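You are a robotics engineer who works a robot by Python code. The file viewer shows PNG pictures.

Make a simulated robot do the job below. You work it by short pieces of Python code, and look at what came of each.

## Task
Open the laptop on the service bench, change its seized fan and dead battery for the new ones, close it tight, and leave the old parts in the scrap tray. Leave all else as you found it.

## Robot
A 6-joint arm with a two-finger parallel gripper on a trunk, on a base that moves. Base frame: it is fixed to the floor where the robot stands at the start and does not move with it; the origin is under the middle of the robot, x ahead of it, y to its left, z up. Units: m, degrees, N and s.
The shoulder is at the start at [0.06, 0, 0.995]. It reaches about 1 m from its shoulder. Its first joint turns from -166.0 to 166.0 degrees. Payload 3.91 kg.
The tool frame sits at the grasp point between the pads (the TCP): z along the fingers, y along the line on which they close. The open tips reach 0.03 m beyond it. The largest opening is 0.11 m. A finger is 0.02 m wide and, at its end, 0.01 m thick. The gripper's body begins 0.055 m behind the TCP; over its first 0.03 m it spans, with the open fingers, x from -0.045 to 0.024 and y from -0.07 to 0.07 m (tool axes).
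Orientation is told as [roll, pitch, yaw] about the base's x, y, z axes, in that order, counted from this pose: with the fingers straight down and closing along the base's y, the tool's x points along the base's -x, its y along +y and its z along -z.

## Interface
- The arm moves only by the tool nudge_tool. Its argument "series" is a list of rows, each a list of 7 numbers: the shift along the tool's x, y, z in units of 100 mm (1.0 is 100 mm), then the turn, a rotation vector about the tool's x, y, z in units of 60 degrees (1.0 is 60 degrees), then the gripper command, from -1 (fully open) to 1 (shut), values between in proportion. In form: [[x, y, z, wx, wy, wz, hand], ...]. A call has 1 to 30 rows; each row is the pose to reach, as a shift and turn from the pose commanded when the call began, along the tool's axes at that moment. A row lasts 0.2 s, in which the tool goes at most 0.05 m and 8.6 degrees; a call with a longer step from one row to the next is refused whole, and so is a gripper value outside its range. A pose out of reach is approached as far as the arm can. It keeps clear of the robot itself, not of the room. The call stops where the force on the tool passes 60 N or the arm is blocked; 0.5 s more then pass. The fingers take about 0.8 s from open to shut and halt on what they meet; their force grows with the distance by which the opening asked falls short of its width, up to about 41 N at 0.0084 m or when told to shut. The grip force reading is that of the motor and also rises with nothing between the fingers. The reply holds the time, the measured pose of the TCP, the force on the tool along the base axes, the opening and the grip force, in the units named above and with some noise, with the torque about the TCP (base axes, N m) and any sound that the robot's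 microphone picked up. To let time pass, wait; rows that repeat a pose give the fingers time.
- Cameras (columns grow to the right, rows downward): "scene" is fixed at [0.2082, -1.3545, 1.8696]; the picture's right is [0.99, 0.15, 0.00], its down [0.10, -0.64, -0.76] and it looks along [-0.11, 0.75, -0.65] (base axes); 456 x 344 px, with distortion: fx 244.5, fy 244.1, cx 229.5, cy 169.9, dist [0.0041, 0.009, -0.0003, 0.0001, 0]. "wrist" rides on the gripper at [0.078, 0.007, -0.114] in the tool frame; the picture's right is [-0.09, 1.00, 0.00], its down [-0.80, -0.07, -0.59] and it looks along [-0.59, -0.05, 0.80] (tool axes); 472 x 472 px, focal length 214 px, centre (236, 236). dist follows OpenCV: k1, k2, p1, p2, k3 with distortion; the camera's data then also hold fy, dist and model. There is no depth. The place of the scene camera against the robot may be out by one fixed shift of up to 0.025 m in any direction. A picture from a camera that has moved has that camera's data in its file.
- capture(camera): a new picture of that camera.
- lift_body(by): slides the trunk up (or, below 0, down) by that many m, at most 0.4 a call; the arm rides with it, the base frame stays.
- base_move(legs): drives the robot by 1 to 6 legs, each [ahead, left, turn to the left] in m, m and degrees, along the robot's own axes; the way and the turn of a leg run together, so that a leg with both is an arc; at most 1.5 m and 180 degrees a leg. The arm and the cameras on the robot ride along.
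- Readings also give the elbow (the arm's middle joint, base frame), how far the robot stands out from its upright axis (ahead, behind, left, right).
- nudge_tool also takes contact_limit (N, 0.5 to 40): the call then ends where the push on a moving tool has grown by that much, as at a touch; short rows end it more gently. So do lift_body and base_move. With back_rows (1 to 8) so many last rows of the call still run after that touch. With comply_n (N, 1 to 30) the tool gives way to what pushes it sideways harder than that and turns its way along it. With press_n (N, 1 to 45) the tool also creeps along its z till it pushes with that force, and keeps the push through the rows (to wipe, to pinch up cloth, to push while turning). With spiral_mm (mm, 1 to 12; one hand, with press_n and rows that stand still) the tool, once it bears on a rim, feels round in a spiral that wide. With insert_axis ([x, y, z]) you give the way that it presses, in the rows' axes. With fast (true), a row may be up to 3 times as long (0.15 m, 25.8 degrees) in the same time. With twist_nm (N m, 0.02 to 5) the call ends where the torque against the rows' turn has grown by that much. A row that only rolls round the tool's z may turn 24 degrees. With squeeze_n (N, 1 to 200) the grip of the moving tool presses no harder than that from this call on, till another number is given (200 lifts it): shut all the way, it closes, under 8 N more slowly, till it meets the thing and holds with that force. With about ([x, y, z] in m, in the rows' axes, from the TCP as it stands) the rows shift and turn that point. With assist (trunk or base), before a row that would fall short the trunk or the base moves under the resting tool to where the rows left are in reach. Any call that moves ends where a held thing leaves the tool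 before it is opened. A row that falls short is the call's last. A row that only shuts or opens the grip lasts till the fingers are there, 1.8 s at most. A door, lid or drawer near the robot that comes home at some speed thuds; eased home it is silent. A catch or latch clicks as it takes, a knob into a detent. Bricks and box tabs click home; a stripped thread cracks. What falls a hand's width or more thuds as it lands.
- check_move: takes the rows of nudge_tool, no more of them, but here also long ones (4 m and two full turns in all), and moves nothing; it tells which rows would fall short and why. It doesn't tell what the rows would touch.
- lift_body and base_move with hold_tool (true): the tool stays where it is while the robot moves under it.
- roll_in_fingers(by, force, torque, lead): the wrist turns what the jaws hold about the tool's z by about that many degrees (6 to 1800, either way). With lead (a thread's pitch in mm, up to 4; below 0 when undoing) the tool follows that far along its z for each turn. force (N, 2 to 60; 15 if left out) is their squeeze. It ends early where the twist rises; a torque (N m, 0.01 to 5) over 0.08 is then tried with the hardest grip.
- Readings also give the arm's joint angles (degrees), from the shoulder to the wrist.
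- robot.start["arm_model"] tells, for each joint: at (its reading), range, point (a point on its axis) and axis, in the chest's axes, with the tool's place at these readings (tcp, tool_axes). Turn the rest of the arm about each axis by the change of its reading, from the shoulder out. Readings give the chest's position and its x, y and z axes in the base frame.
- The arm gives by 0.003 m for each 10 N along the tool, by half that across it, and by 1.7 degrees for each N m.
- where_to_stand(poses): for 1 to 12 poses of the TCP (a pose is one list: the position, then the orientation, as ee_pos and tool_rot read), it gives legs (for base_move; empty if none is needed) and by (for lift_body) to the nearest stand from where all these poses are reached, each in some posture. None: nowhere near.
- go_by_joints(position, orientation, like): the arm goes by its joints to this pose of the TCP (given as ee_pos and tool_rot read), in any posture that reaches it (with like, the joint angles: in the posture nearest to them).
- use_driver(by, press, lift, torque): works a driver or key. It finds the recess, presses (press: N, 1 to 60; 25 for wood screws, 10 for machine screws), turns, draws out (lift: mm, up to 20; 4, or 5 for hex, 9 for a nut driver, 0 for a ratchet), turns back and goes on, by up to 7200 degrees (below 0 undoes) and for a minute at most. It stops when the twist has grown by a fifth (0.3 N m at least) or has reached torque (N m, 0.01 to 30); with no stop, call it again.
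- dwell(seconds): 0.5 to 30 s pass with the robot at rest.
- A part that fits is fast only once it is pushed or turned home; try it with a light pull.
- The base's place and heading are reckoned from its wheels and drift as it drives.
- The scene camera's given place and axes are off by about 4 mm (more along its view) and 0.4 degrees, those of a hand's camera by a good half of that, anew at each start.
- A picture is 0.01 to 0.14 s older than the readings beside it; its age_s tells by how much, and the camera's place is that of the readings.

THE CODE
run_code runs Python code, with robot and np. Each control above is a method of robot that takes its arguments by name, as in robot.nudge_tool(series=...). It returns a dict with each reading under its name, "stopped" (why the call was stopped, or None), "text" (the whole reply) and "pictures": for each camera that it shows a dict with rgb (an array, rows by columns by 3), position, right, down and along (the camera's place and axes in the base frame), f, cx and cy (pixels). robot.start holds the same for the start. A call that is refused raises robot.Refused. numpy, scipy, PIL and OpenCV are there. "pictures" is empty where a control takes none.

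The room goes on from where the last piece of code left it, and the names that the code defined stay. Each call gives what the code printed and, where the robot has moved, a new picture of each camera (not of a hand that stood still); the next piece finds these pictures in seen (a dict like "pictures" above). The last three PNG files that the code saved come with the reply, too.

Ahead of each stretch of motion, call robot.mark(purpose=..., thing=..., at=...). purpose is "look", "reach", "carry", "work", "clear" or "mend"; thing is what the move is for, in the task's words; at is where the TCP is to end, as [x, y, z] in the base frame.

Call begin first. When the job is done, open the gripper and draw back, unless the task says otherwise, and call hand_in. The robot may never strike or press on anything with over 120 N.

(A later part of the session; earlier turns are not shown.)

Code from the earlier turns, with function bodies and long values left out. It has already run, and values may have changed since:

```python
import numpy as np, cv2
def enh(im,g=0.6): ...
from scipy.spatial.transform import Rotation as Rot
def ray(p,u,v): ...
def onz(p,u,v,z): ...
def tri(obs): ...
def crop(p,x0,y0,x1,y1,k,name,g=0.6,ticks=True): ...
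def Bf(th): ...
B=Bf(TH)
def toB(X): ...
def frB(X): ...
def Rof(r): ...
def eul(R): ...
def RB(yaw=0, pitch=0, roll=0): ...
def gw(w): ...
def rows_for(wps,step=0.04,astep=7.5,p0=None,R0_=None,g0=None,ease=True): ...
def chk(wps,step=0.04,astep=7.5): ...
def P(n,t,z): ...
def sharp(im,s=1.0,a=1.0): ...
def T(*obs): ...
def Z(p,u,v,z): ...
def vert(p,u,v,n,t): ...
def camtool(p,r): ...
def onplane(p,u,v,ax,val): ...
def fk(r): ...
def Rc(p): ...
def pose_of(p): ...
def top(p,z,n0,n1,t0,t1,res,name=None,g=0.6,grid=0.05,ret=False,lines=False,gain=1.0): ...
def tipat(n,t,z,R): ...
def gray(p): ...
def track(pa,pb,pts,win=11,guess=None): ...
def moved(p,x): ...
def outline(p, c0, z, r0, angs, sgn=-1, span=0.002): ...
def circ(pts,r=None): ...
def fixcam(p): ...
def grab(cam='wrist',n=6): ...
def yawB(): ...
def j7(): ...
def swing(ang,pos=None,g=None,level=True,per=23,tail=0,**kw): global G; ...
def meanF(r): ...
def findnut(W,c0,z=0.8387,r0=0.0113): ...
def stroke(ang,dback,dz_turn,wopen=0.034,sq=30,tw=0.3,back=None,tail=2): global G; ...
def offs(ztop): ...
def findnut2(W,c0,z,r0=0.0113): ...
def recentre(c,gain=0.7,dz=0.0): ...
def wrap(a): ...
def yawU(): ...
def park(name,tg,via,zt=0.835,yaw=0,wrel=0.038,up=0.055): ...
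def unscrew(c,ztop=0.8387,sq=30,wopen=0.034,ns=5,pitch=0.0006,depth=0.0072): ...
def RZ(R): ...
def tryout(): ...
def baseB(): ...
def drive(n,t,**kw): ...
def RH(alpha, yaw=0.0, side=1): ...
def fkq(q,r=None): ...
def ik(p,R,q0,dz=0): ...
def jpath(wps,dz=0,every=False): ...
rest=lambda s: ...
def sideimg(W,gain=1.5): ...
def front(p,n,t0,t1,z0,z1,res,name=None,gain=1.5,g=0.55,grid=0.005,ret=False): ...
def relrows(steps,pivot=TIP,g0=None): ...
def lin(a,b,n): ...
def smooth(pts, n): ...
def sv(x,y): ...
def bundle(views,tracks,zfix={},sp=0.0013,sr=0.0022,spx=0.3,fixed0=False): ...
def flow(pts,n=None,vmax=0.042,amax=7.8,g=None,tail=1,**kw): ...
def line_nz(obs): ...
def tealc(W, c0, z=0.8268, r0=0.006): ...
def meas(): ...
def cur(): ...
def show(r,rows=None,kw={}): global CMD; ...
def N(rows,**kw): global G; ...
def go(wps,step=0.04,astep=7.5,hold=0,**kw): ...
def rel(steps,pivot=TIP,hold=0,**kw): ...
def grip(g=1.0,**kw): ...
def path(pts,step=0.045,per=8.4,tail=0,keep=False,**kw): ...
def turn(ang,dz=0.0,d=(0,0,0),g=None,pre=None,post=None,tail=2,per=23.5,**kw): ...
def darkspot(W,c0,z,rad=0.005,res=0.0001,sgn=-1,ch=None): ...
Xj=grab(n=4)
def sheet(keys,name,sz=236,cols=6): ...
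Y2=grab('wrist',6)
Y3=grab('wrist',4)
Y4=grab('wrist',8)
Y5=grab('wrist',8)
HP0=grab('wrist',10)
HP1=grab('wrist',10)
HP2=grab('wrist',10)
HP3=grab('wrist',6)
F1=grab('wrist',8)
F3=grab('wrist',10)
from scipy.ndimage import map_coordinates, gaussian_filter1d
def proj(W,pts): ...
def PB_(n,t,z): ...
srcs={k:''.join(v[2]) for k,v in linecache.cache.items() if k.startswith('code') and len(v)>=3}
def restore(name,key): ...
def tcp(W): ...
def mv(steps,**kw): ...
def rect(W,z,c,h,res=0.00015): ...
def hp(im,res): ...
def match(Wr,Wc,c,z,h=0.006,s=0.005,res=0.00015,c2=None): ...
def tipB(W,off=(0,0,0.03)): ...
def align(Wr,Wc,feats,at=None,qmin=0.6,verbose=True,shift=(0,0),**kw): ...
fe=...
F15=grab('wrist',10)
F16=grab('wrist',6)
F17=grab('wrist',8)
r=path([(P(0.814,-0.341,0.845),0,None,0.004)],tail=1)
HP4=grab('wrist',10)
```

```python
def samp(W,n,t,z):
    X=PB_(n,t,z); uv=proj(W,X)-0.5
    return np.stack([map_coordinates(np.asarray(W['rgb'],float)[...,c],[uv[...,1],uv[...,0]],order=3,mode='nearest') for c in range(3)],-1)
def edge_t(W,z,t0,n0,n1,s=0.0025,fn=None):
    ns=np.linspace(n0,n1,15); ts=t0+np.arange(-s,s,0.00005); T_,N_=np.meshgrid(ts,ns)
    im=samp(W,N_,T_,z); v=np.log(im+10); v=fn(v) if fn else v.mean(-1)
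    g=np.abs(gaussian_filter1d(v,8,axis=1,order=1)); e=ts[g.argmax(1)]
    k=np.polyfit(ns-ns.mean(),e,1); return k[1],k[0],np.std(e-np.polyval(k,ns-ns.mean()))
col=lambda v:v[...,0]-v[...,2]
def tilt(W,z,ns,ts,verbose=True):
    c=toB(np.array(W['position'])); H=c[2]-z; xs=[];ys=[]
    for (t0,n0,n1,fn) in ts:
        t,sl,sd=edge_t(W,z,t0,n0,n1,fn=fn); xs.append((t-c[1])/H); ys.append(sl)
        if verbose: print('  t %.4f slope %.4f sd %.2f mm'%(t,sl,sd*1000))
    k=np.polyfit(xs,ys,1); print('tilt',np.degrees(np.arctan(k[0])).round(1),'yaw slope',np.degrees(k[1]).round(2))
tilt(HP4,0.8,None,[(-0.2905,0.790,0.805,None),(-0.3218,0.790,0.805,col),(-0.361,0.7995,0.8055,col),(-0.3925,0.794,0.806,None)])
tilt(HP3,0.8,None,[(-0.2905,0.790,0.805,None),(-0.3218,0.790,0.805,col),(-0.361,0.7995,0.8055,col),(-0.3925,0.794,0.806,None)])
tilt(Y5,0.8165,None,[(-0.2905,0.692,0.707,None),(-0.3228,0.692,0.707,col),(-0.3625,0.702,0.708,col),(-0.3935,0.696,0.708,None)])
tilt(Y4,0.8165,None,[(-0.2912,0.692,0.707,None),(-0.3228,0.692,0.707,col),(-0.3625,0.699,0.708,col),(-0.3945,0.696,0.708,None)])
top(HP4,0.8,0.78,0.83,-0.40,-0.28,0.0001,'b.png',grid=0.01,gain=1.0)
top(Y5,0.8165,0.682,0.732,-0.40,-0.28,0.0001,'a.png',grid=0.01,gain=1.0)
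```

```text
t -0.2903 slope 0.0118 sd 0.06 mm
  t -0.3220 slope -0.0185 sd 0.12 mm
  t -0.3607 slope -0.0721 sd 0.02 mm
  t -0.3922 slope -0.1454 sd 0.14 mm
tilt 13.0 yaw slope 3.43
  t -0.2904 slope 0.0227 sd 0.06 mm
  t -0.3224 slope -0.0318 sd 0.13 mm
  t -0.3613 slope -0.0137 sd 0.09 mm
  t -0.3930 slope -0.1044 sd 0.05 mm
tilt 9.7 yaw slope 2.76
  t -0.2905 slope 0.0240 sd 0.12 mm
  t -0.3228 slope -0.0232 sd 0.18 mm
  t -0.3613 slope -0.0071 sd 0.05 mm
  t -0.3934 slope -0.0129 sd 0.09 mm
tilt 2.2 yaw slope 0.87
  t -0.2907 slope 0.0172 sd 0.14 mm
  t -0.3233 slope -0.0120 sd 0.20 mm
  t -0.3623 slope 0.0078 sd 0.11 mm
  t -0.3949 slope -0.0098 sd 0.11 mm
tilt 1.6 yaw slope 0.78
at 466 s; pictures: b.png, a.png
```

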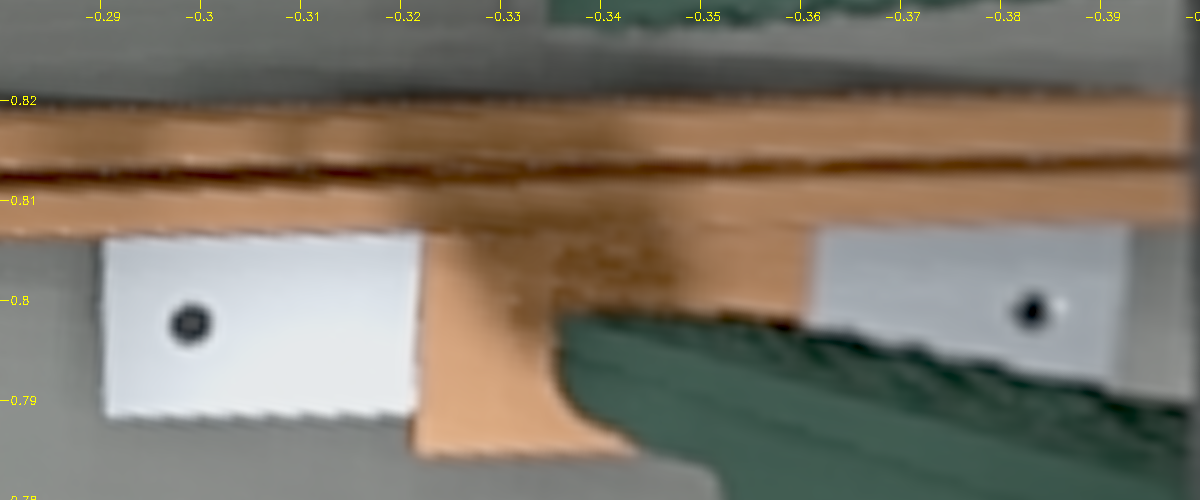

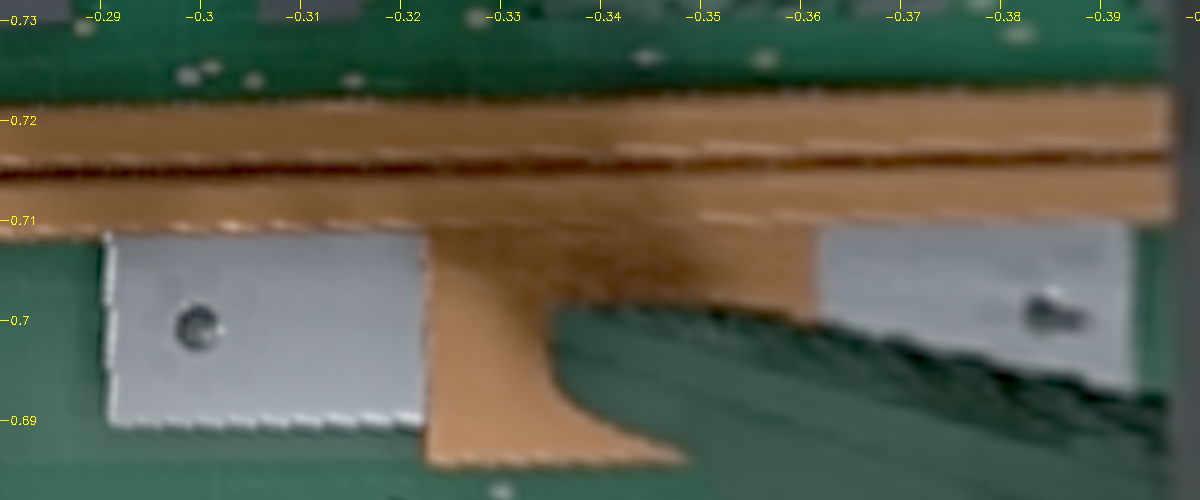

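```python
CMD=meas()
def Rt(a): return Rot.from_rotvec(np.radians(a)*B[:,1]).as_matrix()
Rg=Rt(-8)@RB(-89.25,0)
print(np.round(toB(Rg[:,2]),3))
zt=Rg[:,2]; pg=P(0.8089,-0.3413,0.8352)
r=go([(pg-zt*0.004,Rg,None,0.003)],astep=3,hold=1)
r=go([(pg+zt*0.003,Rg,None,0.001)],contact_limit=2.0)
print(r['stopped'])
HP5=grab('wrist',10); print(tcp(HP5))
crop(HP5,170,90,300,260,6,'a.png'); crop(Y5,170,90,300,260,6,'b.png')
```

```text
[ 0.139  0.    -0.99 ]
t 467.4 B [ 0.8063 -0.342   0.8411] rotB [8.2, -0.2, -89.2] F [-0.3  0.3  0.7] T [ 0.02 -0.01  0.  ] w 0.0265 gf 0.0 stop 
      off the commanded pose by [-1.2 -0.4  1.2] mm
t 469.3 B [ 0.8083 -0.3397  0.8354] rotB [8.2, -0.2, -89.1] F [0.1 0.2 0. ] T [-0.03  0.01 -0.03] w 0.0265 gf 0.2 stop stopped in row 7: the force on the tool changed by as much a
stopped in row 7: the force on the tool changed by as much as was asked; the commanded pose now lies on the row's line, as far along as the tool got
(array([ 0.80831918, -0.33973145,  0.83544874]), array([  8.18,  -0.24, -89.13]))
at 469 s; pictures: scene, wrist, a.png, b.png
```

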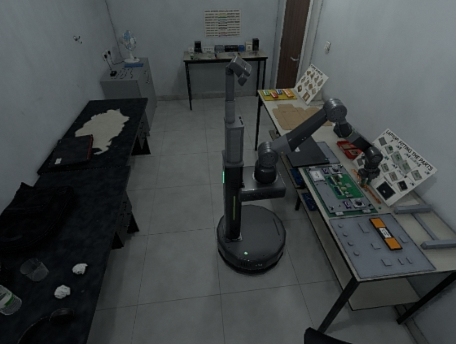

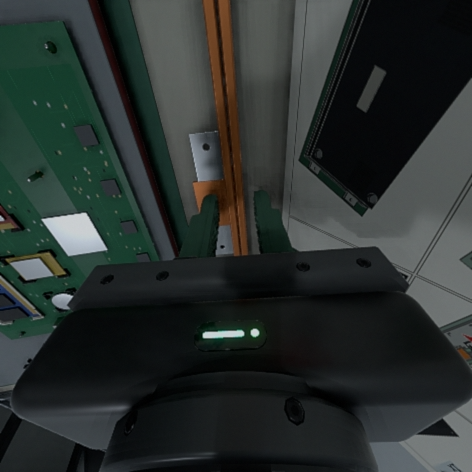

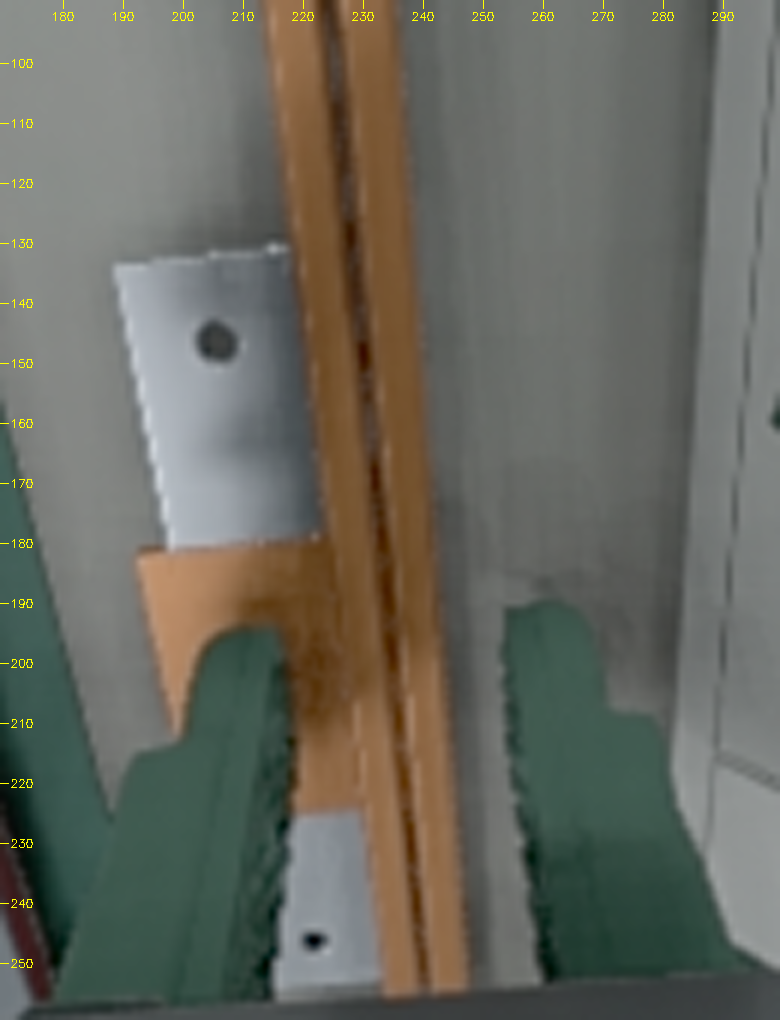

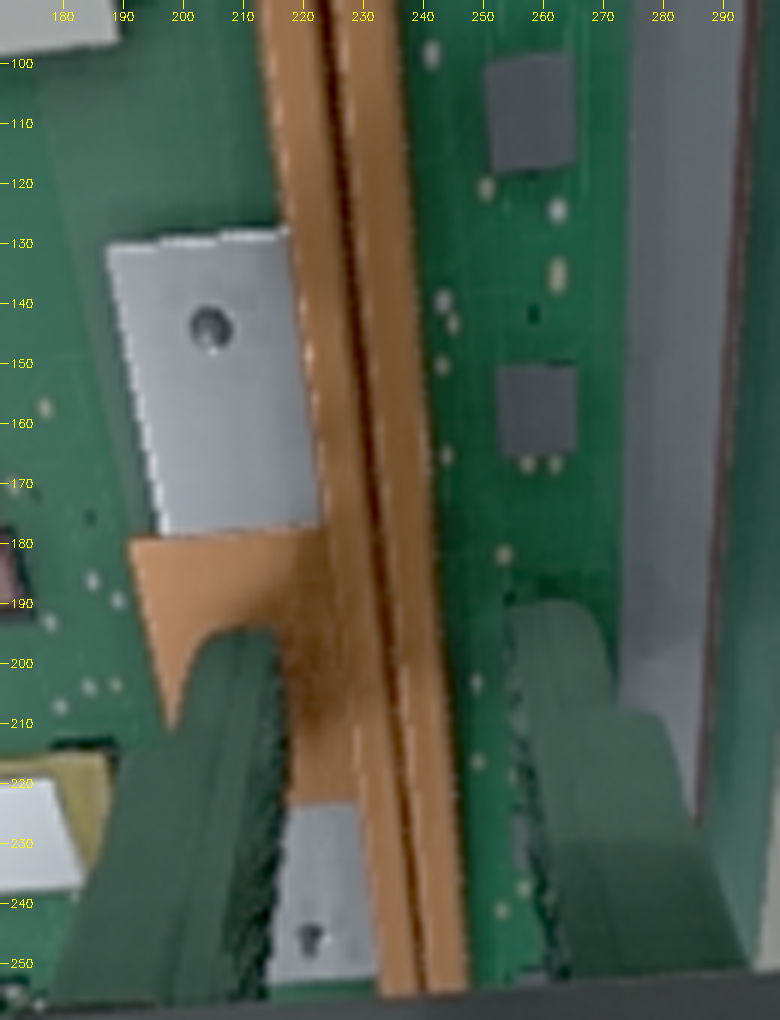

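```python
r=grip(1.0,squeeze_n=40)
robot.mark(purpose='carry',thing='heat pipe',at=list(P(0.7168,-0.3405,0.851)))
R0=RB(-89.2,0); p0,Rc_=cur()
r=go([(p0+[0,0,0.008],Rc_,None,0.004),(P(0.806,-0.3402,0.868),Rt(-4)@R0,None,0.014),(P(0.775,-0.3403,0.882),R0,None,0.02),(P(0.735,-0.3404,0.881),R0,None,0.022),(P(0.7168,-0.3405,0.871),R0,None,0.012),(P(0.7168,-0.3405,0.862),R0,None,0.003)],hold=2)
HP6=grab('wrist',10); print(tcp(HP6),tcp(HP0))
top(HP0,0.8135,0.60,0.76,-0.42,-0.22,0.0002,'c.png',grid=0.01,gain=1.2)
crop(HP6,170,0,300,260,4,'a.png'); crop(HP1,170,0,300,260,4,'b.png')
```

```text
t 470.1 B [ 0.8083 -0.3378  0.8353] rotB [8.1, -0.2, -89.3] F [ 0.1 -0.1 -0. ] T [0.05 0.03 0.05] w 0.012 gf 41.3 stop 
t 473.2 B [ 0.7176 -0.3425  0.8623] rotB [0.2, -0.1, -15.9] F [-0.  -0.  -1.2] T [ 0.01  0.03 -0.03] w 0.012 gf 41.0 stop 
(array([ 0.71756564, -0.34253923,  0.86228593]), array([  0.18,  -0.08, -15.86])) (array([ 0.71684883, -0.34166398,  0.85075361]), array([  0.03,   0.02, -15.73]))
at 473 s; pictures: scene, wrist, c.png, a.png, b.png
```

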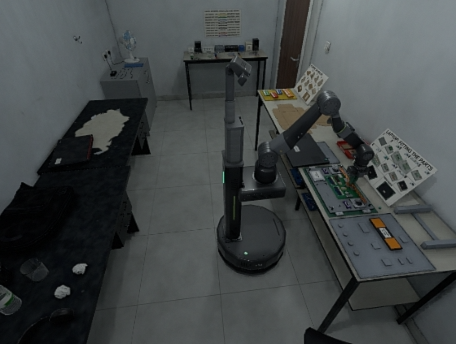

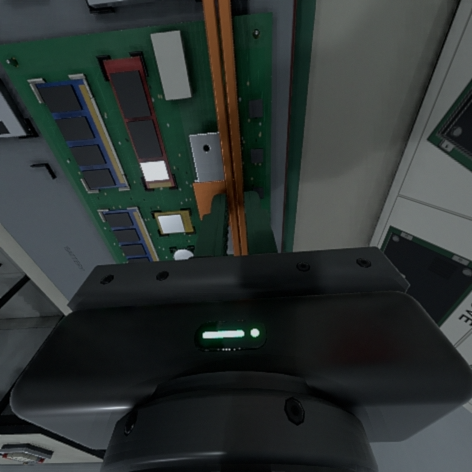

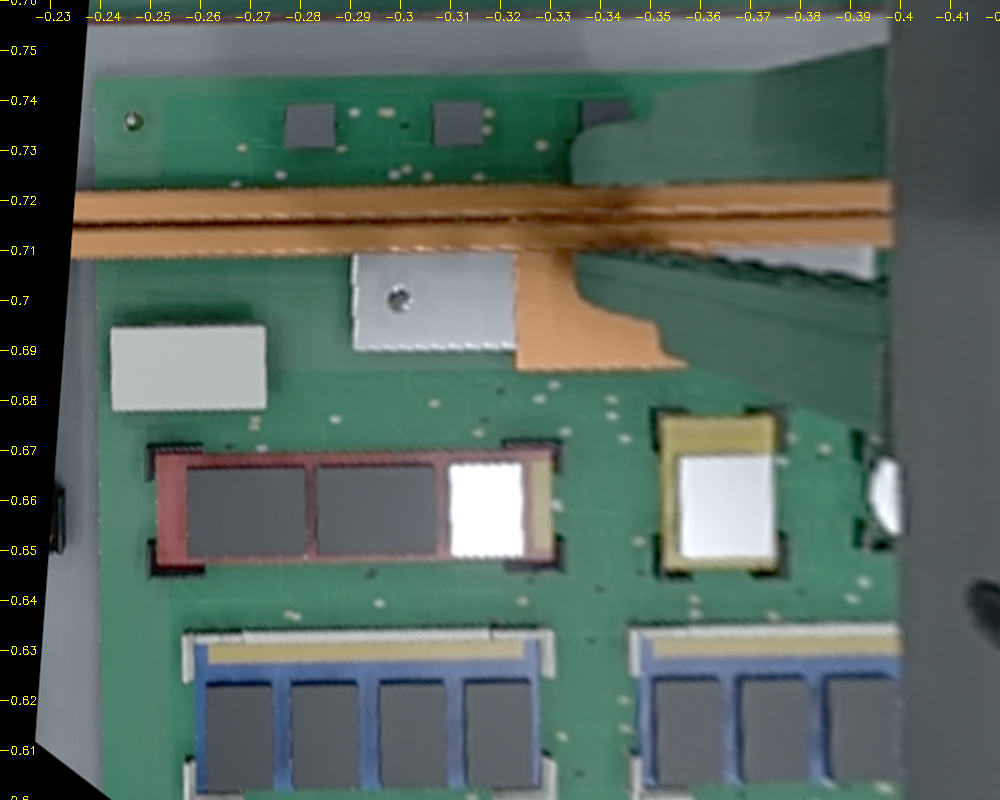

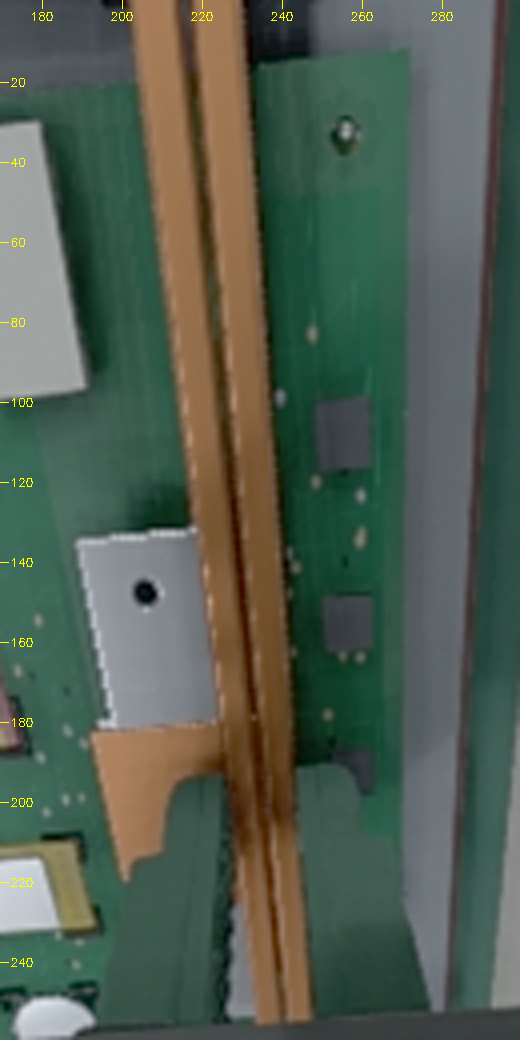

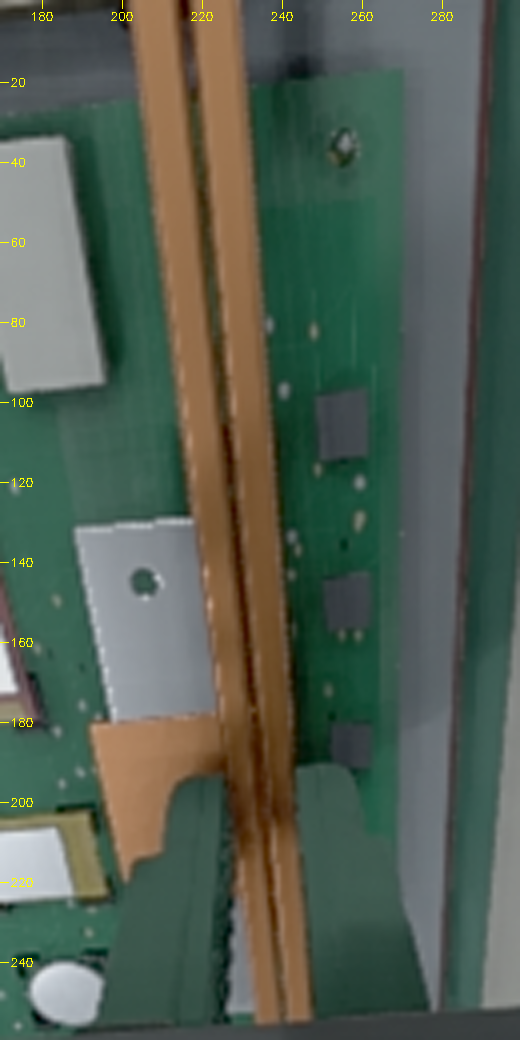

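```python
print([l for s in srcs.values() for l in s.split('\n') if l.startswith('R0=')][:3])
R0=np.diag([-1.,1.,-1.])
print(tcp(HP6),tcp(HP0),yawB())
fh=[(0.7357,-0.2468,0.8135,0.004),(0.735,-0.282,0.8145,0.006),(0.7355,-0.3115,0.8145,0.006),(0.669,-0.2535,0.8145,0.005),(0.6475,-0.2535,0.8145,0.005),(0.670,-0.328,0.8145,0.005),(0.648,-0.328,0.8145,0.005),(0.646,-0.3535,0.8145,0.005),(0.646,-0.3745,0.8145,0.005),(0.632,-0.329,0.8145,0.005),(0.632,-0.259,0.8145,0.005)]
d,dy,fmap=align(HP0,HP6,fh)
# in-hand offset: put HP6's picture on HP1's camera pose and match the ear
Wx=dict(HP1); Wx['rgb']=HP6['rgb']
zz=0.8165+(tcp(HP1)[0][2]-tcp(HP0)[0][2])
for c,h in [((0.690,-0.2915),0.003),((0.700,-0.3),0.004),((0.687,-0.3235),0.003),((0.705,-0.3235),0.003),((0.715,-0.25),0.008)]:
    m,q=match(HP1,Wx,np.array(c),zz,h=h,s=0.004); print(c,np.round((m-np.array(c))*1000,2),round(q,2))
top(HP1,zz,0.675,0.735,-0.345,-0.275,0.0001,'a.png',grid=0.01,gain=1.2)
top(Wx,zz,0.675,0.735,-0.345,-0.275,0.0001,'b.png',grid=0.01,gain=1.2)
```

```text
['R0=np.diag([-1.,1,-1])']
(array([ 0.71756564, -0.34253923,  0.86228593]), array([  0.13,   0.15, -89.31])) (array([ 0.71684883, -0.34166398,  0.85075361]), array([-1.000e-02,  3.000e-02, -8.918e+01])) -89.24299589794418
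   (0.7357, -0.2468, 0.8135, 0.004) [ 0.22 -0.7 ] 0.91
   (0.735, -0.282, 0.8145, 0.006) [ 0.07 -1.06] 0.91
   (0.7355, -0.3115, 0.8145, 0.006) [-0.04 -1.43] 0.92
   (0.669, -0.2535, 0.8145, 0.005) [-0.6  -0.63] 0.98
   (0.6475, -0.2535, 0.8145, 0.005) [-0.81 -0.5 ] 0.98
   (0.67, -0.328, 0.8145, 0.005) [-0.77 -1.55] 0.97
   (0.648, -0.328, 0.8145, 0.005) [-1.06 -1.39] 0.97
   (0.646, -0.3535, 0.8145, 0.005) [-1.03 -1.56] 0.96
   (0.646, -0.3745, 0.8145, 0.005) [-1.19 -2.04] 0.98
   (0.632, -0.329, 0.8145, 0.005) [-1.08 -1.4 ] 0.97
   (0.632, -0.259, 0.8145, 0.005) [-0.92 -0.6 ] 0.99
scale 1.0112 rot -0.14 rms 0.08 mm; move by n -1.05 t -0.91 mm, yaw -0.01
(0.69, -0.2915) [-0.05 -1.71] 0.95
(0.7, -0.3) [-0.01 -1.68] 0.95
(0.687, -0.3235) [0.5  0.73] 0.55
(0.705, -0.3235) [ 0.58 -1.59] 0.89
(0.715, -0.25) [0.07 0.55] 0.95
at 473 s; pictures: a.png, b.png
```

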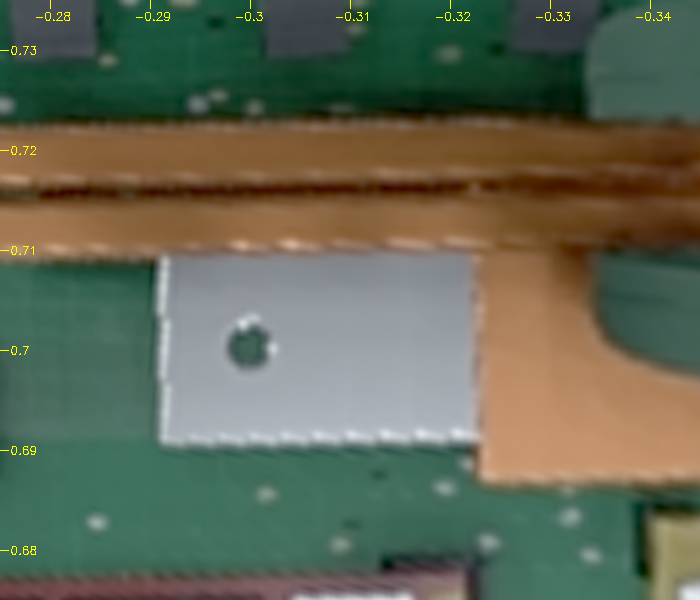

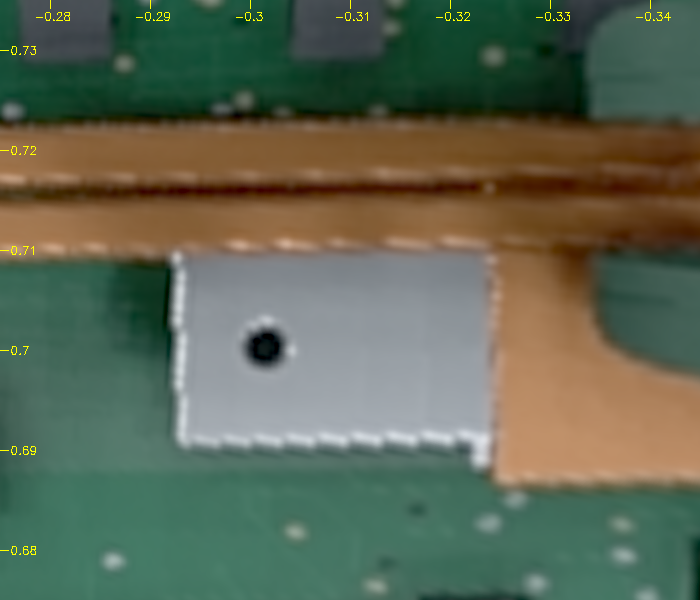

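```python
r=mv([(-0.0010,0.0008,-0.0015,0,None,0.0012),(-0.0010,0.0008,-0.013,0,None,0.0015)],contact_limit=3)
print(r['stopped'])
HP7=grab('wrist',10); print(tcp(HP7))
d,dy,fmap=align(HP0,HP7,fh,verbose=False); print('with in-hand offset',np.round(d*1000+[0,1.68],2))
crop(HP7,170,90,300,260,6,'a.png')
```

```text
t 475.8 B [ 0.7165 -0.3409  0.8516] rotB [-0.1, -0.1, -89.3] F [-0.1  0.9 -0.6] T [ 0.01 -0.02 -0.01] w 0.012 gf 41.4 stop stopped in row 10: the force on the tool changed by as much 
stopped in row 10: the force on the tool changed by as much as was asked; the commanded pose now lies on the row's line, as far along as the tool got
(array([ 0.71646748, -0.34091416,  0.85159414]), array([-1.300e-01, -6.000e-02, -8.933e+01]))
scale 1.0031 rot -0.13 rms 0.07 mm; move by n -0.32 t -1.30 mm, yaw 0.02
with in-hand offset [-0.32  0.38]
at 476 s; pictures: scene, wrist, a.png
```

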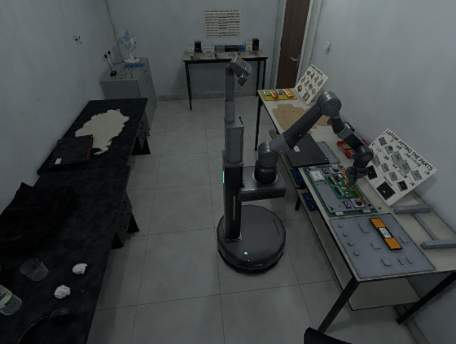

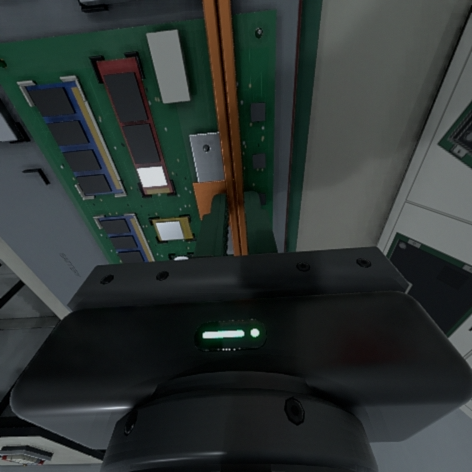

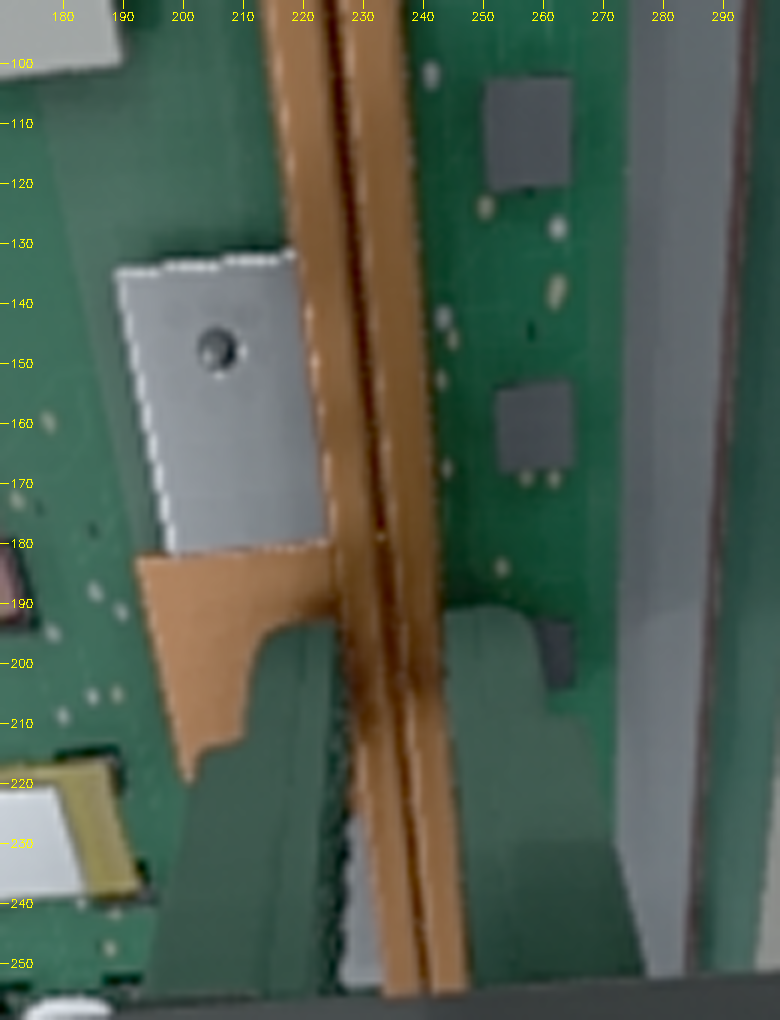

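```python
robot.mark(purpose='clear',thing='heat pipe',at=list(P(0.7165,-0.341,0.872)))
r=mv([(0,0,0.0003,0,gw(0.026),0.01),(0,0,0.0006,0,gw(0.026),0.01),(0,0,0.001,0,gw(0.026),0.01),(0,0,0.022,0,gw(0.026),0.011)])
HP8=grab('wrist',10); print(tcp(HP8))
top(HP8,0.8165,0.682,0.732,-0.40,-0.28,0.0001,'a.png',grid=0.01,gain=1.0)
top(Y4,0.8165,0.682,0.732,-0.40,-0.28,0.0001,'b.png',grid=0.01,gain=1.0)
crop(Xj,170,90,300,260,6,'c.png'); print(tcp(Xj),tcp(Y2))
```

```text
t 477.2 B [ 0.7171 -0.3423  0.8752] rotB [-0.1, -0.0, -89.2] F [-0.7 -0.5  0.5] T [-0.02  0.02  0.01] w 0.0259 gf 0.1 stop 
      off the commanded pose by [ 0.7 -1.4  1.6] mm
(array([ 0.71712089, -0.342301  ,  0.87522529]), array([-8.000e-02, -1.000e-02, -8.923e+01]))
(array([ 0.69987511, -0.38516369,  0.85442999]), array([-2.100e-01,  7.000e-02, -8.927e+01])) (array([ 0.79970954, -0.52788889,  0.8347852 ]), array([-1.000e-02,  9.000e-02, -8.931e+01]))
at 477 s; pictures: scene, wrist, a.png, b.png, c.png
```

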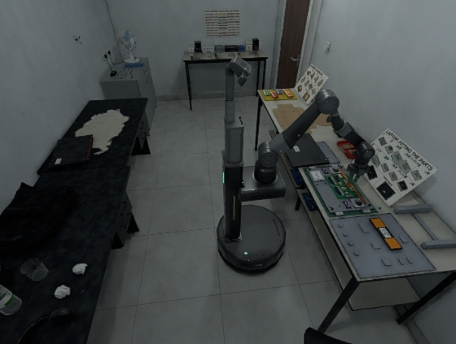

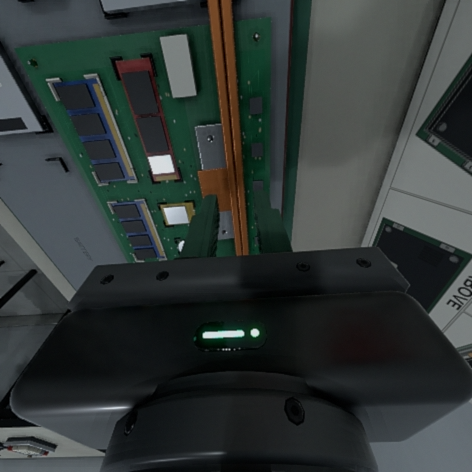

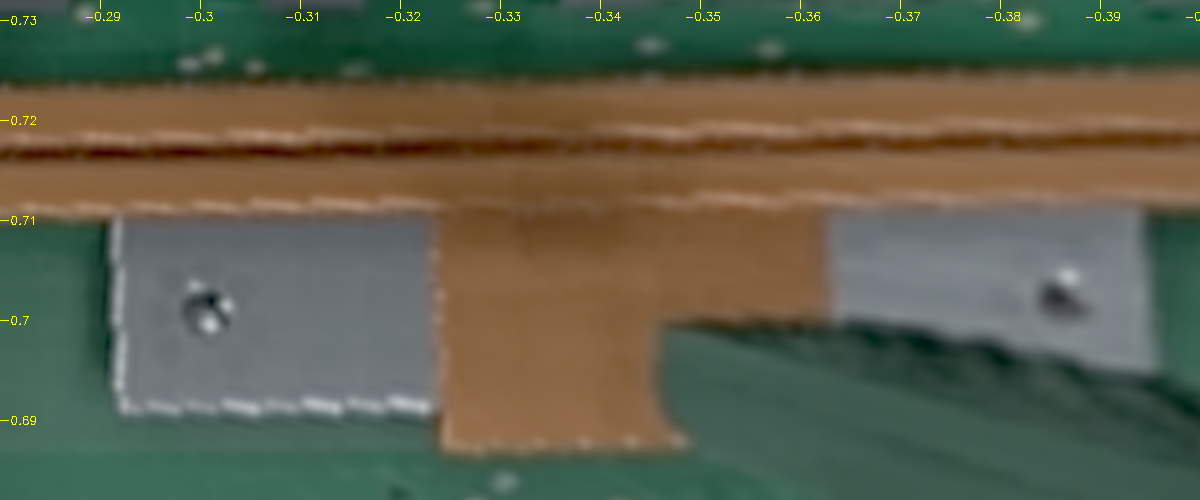

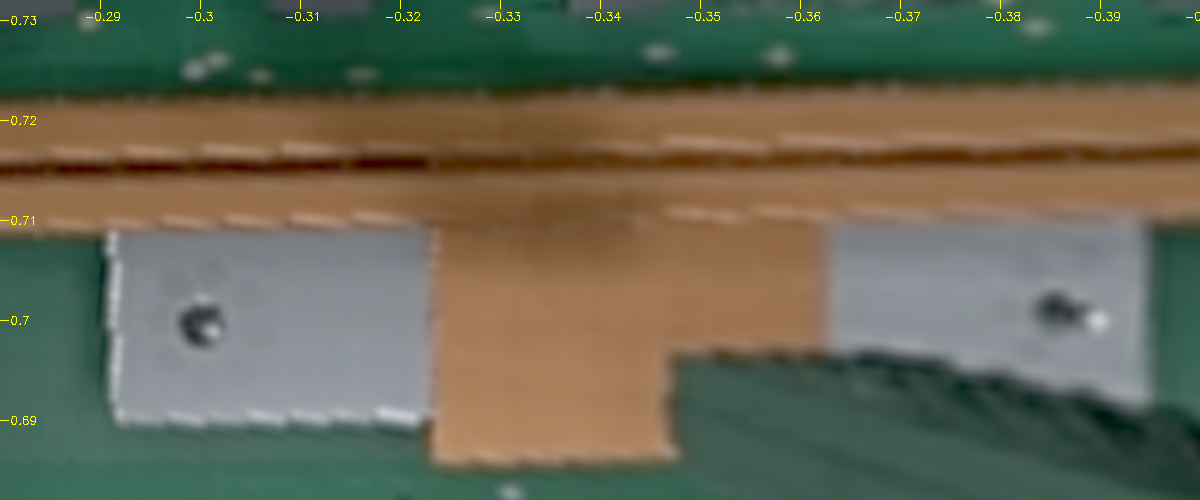

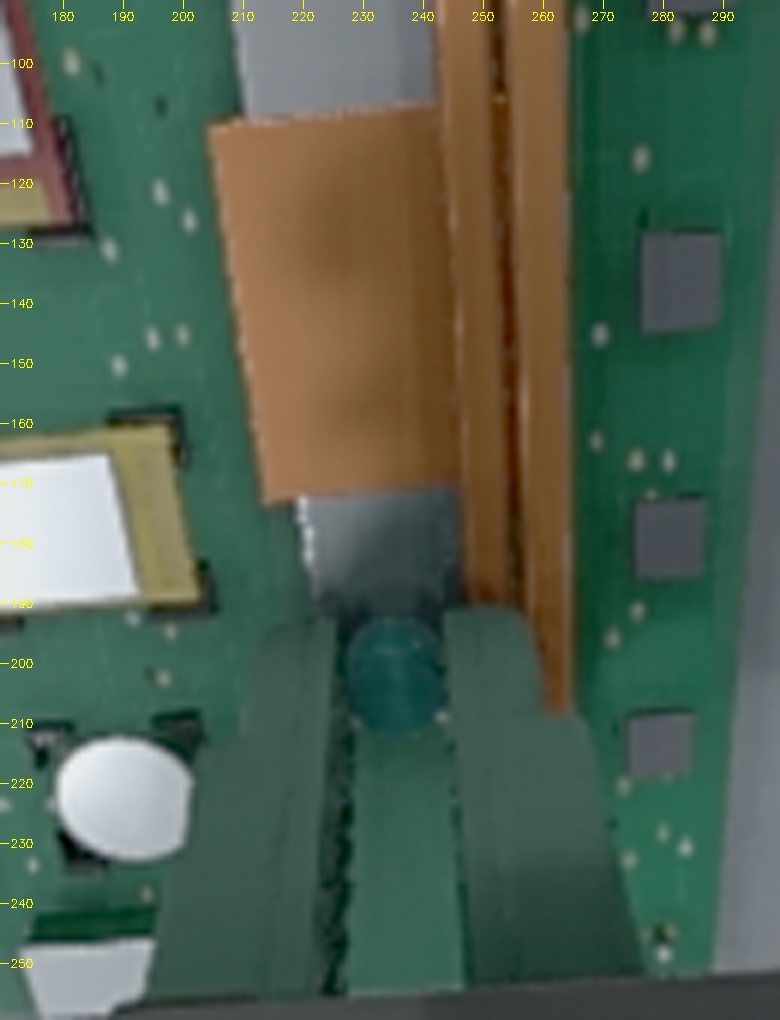

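```python
tilt(HP8,0.8165,None,[(-0.2915,0.693,0.708,None),(-0.3235,0.693,0.708,col),(-0.3628,0.701,0.709,col),(-0.3952,0.697,0.709,None)])
d,dy,fm=align(Y4,HP8,fh,verbose=False)
for c,z,h in [((0.690,-0.2915),0.8165,0.003),((0.686,-0.3235),0.8175,0.003),((0.7095,-0.2915),0.818,0.003),((0.7095,-0.3628),0.818,0.003),((0.7095,-0.3945),0.818,0.003),((0.715,-0.25),0.821,0.008)]:
    m,q=match(Y4,HP8,np.array(c),z,h=h,s=0.004); e=fm(c[0]+1j*c[1]); print(c,np.round((m-[e.real,e.imag])*1000,2),round(q,2))
crop(HP8,170,0,300,260,4,'a.png'); crop(Y4,170,0,300,260,4,'b.png')
```

```text
t -0.2911 slope 0.0267 sd 0.12 mm
  t -0.3240 slope 0.0518 sd 0.30 mm
  t -0.3625 slope 0.0822 sd 0.08 mm
  t -0.3950 slope 0.0940 sd 0.11 mm
tilt -6.5 yaw slope 0.7
scale 0.9939 rot 0.07 rms 0.07 mm; move by n -1.17 t 1.11 mm, yaw 0.03
(0.69, -0.2915) [ 0.09 -0.69] 0.96
(0.686, -0.3235) [ 0.24 -1.44] 0.97
(0.7095, -0.2915) [ 0.76 -0.89] 0.92
(0.7095, -0.3628) [ 0.96 -1.09] 0.76
(0.7095, -0.3945) [ 0.55 -0.55] 0.97
(0.715, -0.25) [ 0.99 -2.78] 0.98
at 477 s; pictures: a.png, b.png
```

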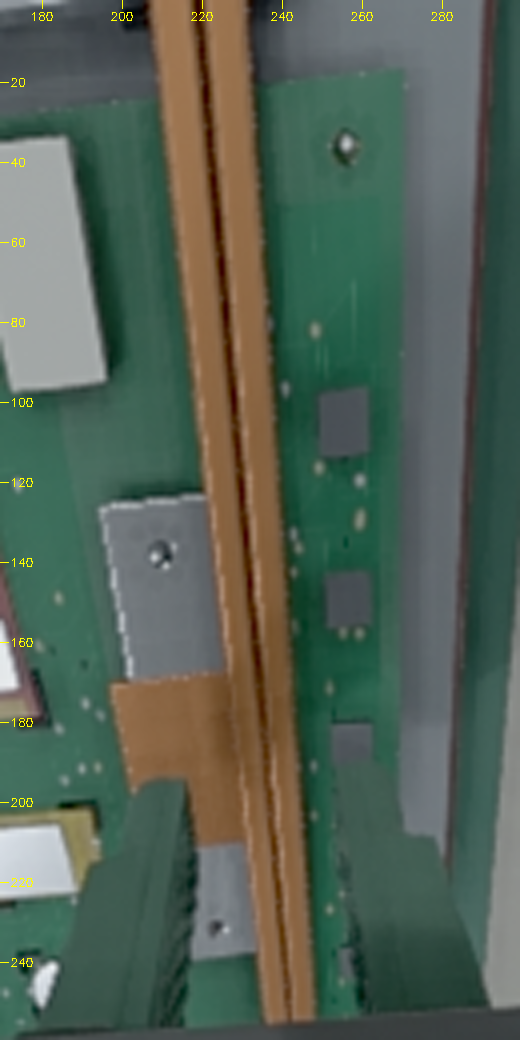

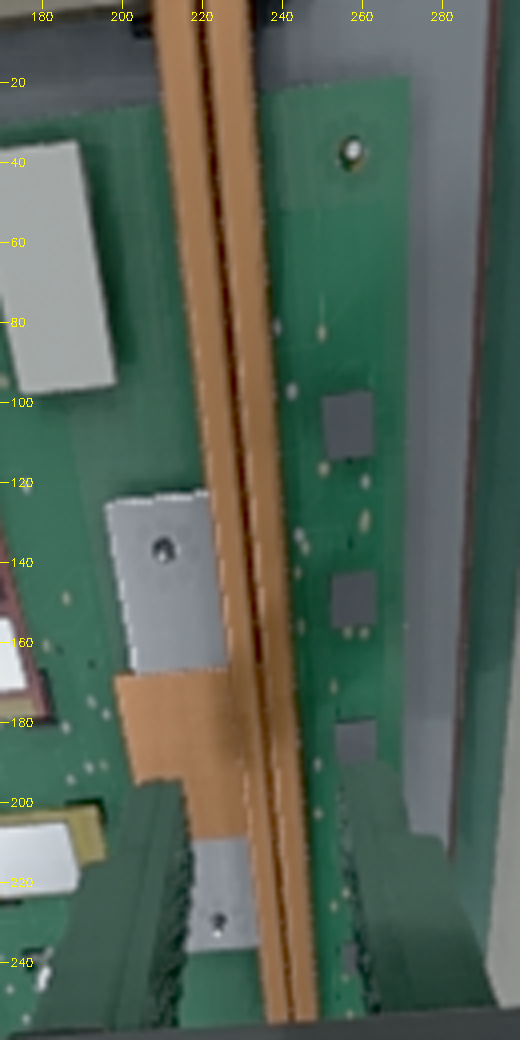

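```python
robot.mark(purpose='work',thing='heat pipe',at=list(P(0.7155,-0.342,0.85)))
CMD=meas()
r=path([(P(0.7150,-0.3423,0.857),0,None,0.01),(P(0.7150,-0.3423,0.846),0,None,0.002)],contact_limit=4)
r=mv([(0,0,0,0,None,0.001)],tail=4,press_n=12)
HP9=grab('wrist',8); print(tcp(HP9))
r=mv([(0,0,0.005,0,None,0.002),(0,0,0.022,0,None,0.009)])
HP10=grab('wrist',10); print(tcp(HP10))
tilt(HP10,0.8165,None,[(-0.2915,0.693,0.708,None),(-0.3235,0.693,0.708,col),(-0.3628,0.701,0.709,col),(-0.3945,0.697,0.709,None)])
top(HP9,0.8165,0.682,0.732,-0.40,-0.28,0.0001,'a.png',grid=0.01,gain=1.0)
top(HP10,0.8165,0.682,0.732,-0.40,-0.28,0.0001,'b.png',grid=0.01,gain=1.0)
```

```text
t 479.3 B [ 0.7142 -0.3425  0.851 ] rotB [-0.1, 0.0, -89.3] F [-0.4 -0.4  0.6] T [ 0.02 -0.02 -0.01] w 0.0259 gf 0.1 stop stopped in row 6: the force on the tool changed by as much a
t 480.5 B [ 0.7141 -0.3415  0.8507] rotB [0.1, -0.1, -89.3] F [-0.5  0.7 12.6] T [0.04 0.21 0.  ] w 0.026 gf 0.8 stop 
(array([ 0.71407834, -0.34148298,  0.85068715]), array([ 1.000e-01, -7.000e-02, -8.932e+01]))
t 481.9 B [ 0.7141 -0.3406  0.868 ] rotB [0.3, -0.1, -89.3] F [0.1 0.4 0.4] T [ 0.   -0.02 -0.02] w 0.026 gf 0.1 stop 
      off the commanded pose by [ 0.   0.9 -4.7] mm
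(array([ 0.71410869, -0.34056653,  0.86798054]), array([ 2.700e-01, -8.000e-02, -8.927e+01]))
  t -0.2900 slope 0.0195 sd 0.16 mm
  t -0.3225 slope -0.0130 sd 0.21 mm
  t -0.3613 slope 0.0184 sd 0.03 mm
  t -0.3934 slope 0.0140 sd 0.16 mm
tilt -0.5 yaw slope 0.32
at 482 s; pictures: scene, wrist, a.png, b.png
```

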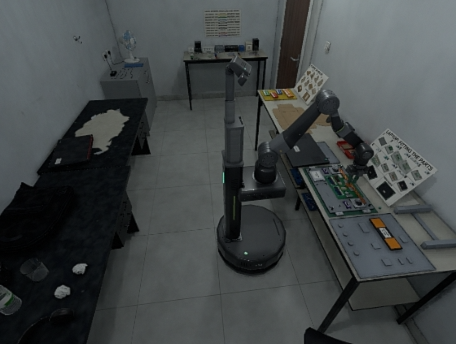

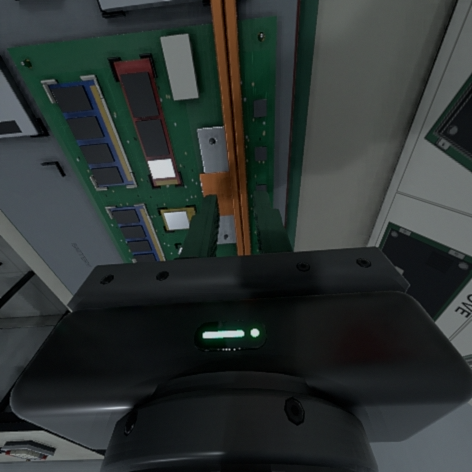

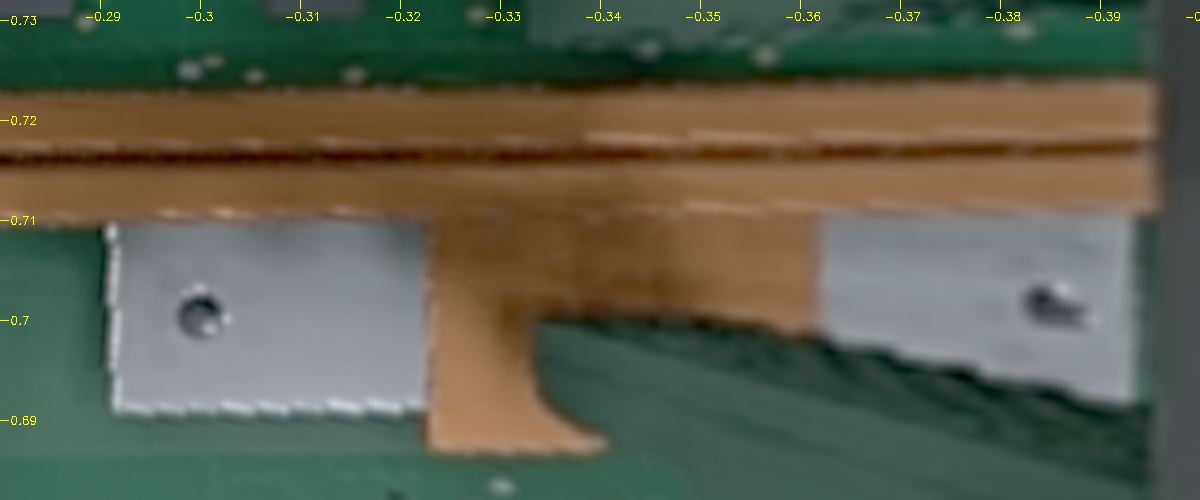

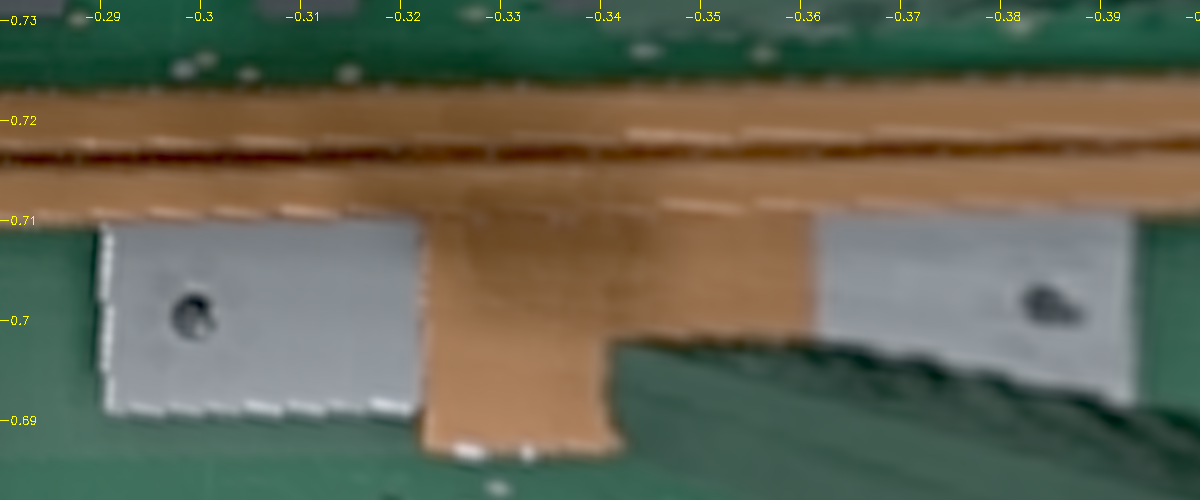

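```python
CMD=meas()
robot.mark(purpose='reach',thing='right heat-pipe cap',at=list(P(0.7997,-0.5279,0.8352)))
r=flow([((0.735,-0.385,0.884),-89.3),((0.79,-0.505,0.882),-89.3),((0.7997,-0.5279,0.860),-89.3)],tail=0)
r=path([(P(0.7997,-0.5279,0.845),0,None,0.004)],tail=1)
K1=grab('wrist',10); print(tcp(K1))
zc=0.8065
print(tealc(K1,(0.7997,-0.528),zc), tealc(Y3,(0.7997,-0.528),zc), tealc(Y2,(0.7997,-0.528),zc),tipB(Y2))
crop(K1,200,160,270,230,10,'a.png')
```

```text
t 484.3 B [ 0.8016 -0.5284  0.8583] rotB [-0.1, 0.2, -89.2] F [0.8 0.5 0.1] T [0.   0.   0.01] w 0.026 gf 0.1 stop 
      off the commanded pose by [ 1.9 -0.5 -1.7] mm
t 485.4 B [ 0.7998 -0.5276  0.844 ] rotB [-0.1, 0.3, -89.3] F [-1.   0.7  0.6] T [ 0.02  0.02 -0.03] w 0.026 gf 0.0 stop 
(array([ 0.79981547, -0.52762791,  0.84395767]), array([ -0.09,   0.26, -89.32]))
(array([ 0.80049505, -0.5257628 ]), np.float64(0.00023770485253921833)) (array([ 0.80144665, -0.5260484 ]), np.float64(0.00028579719603950127)) (array([ 0.79959977, -0.5265451 ]), np.float64(0.00032936096516001534)) [ 0.79970415 -0.52784435  0.80478523]
at 485 s; pictures: scene, wrist, a.png
```

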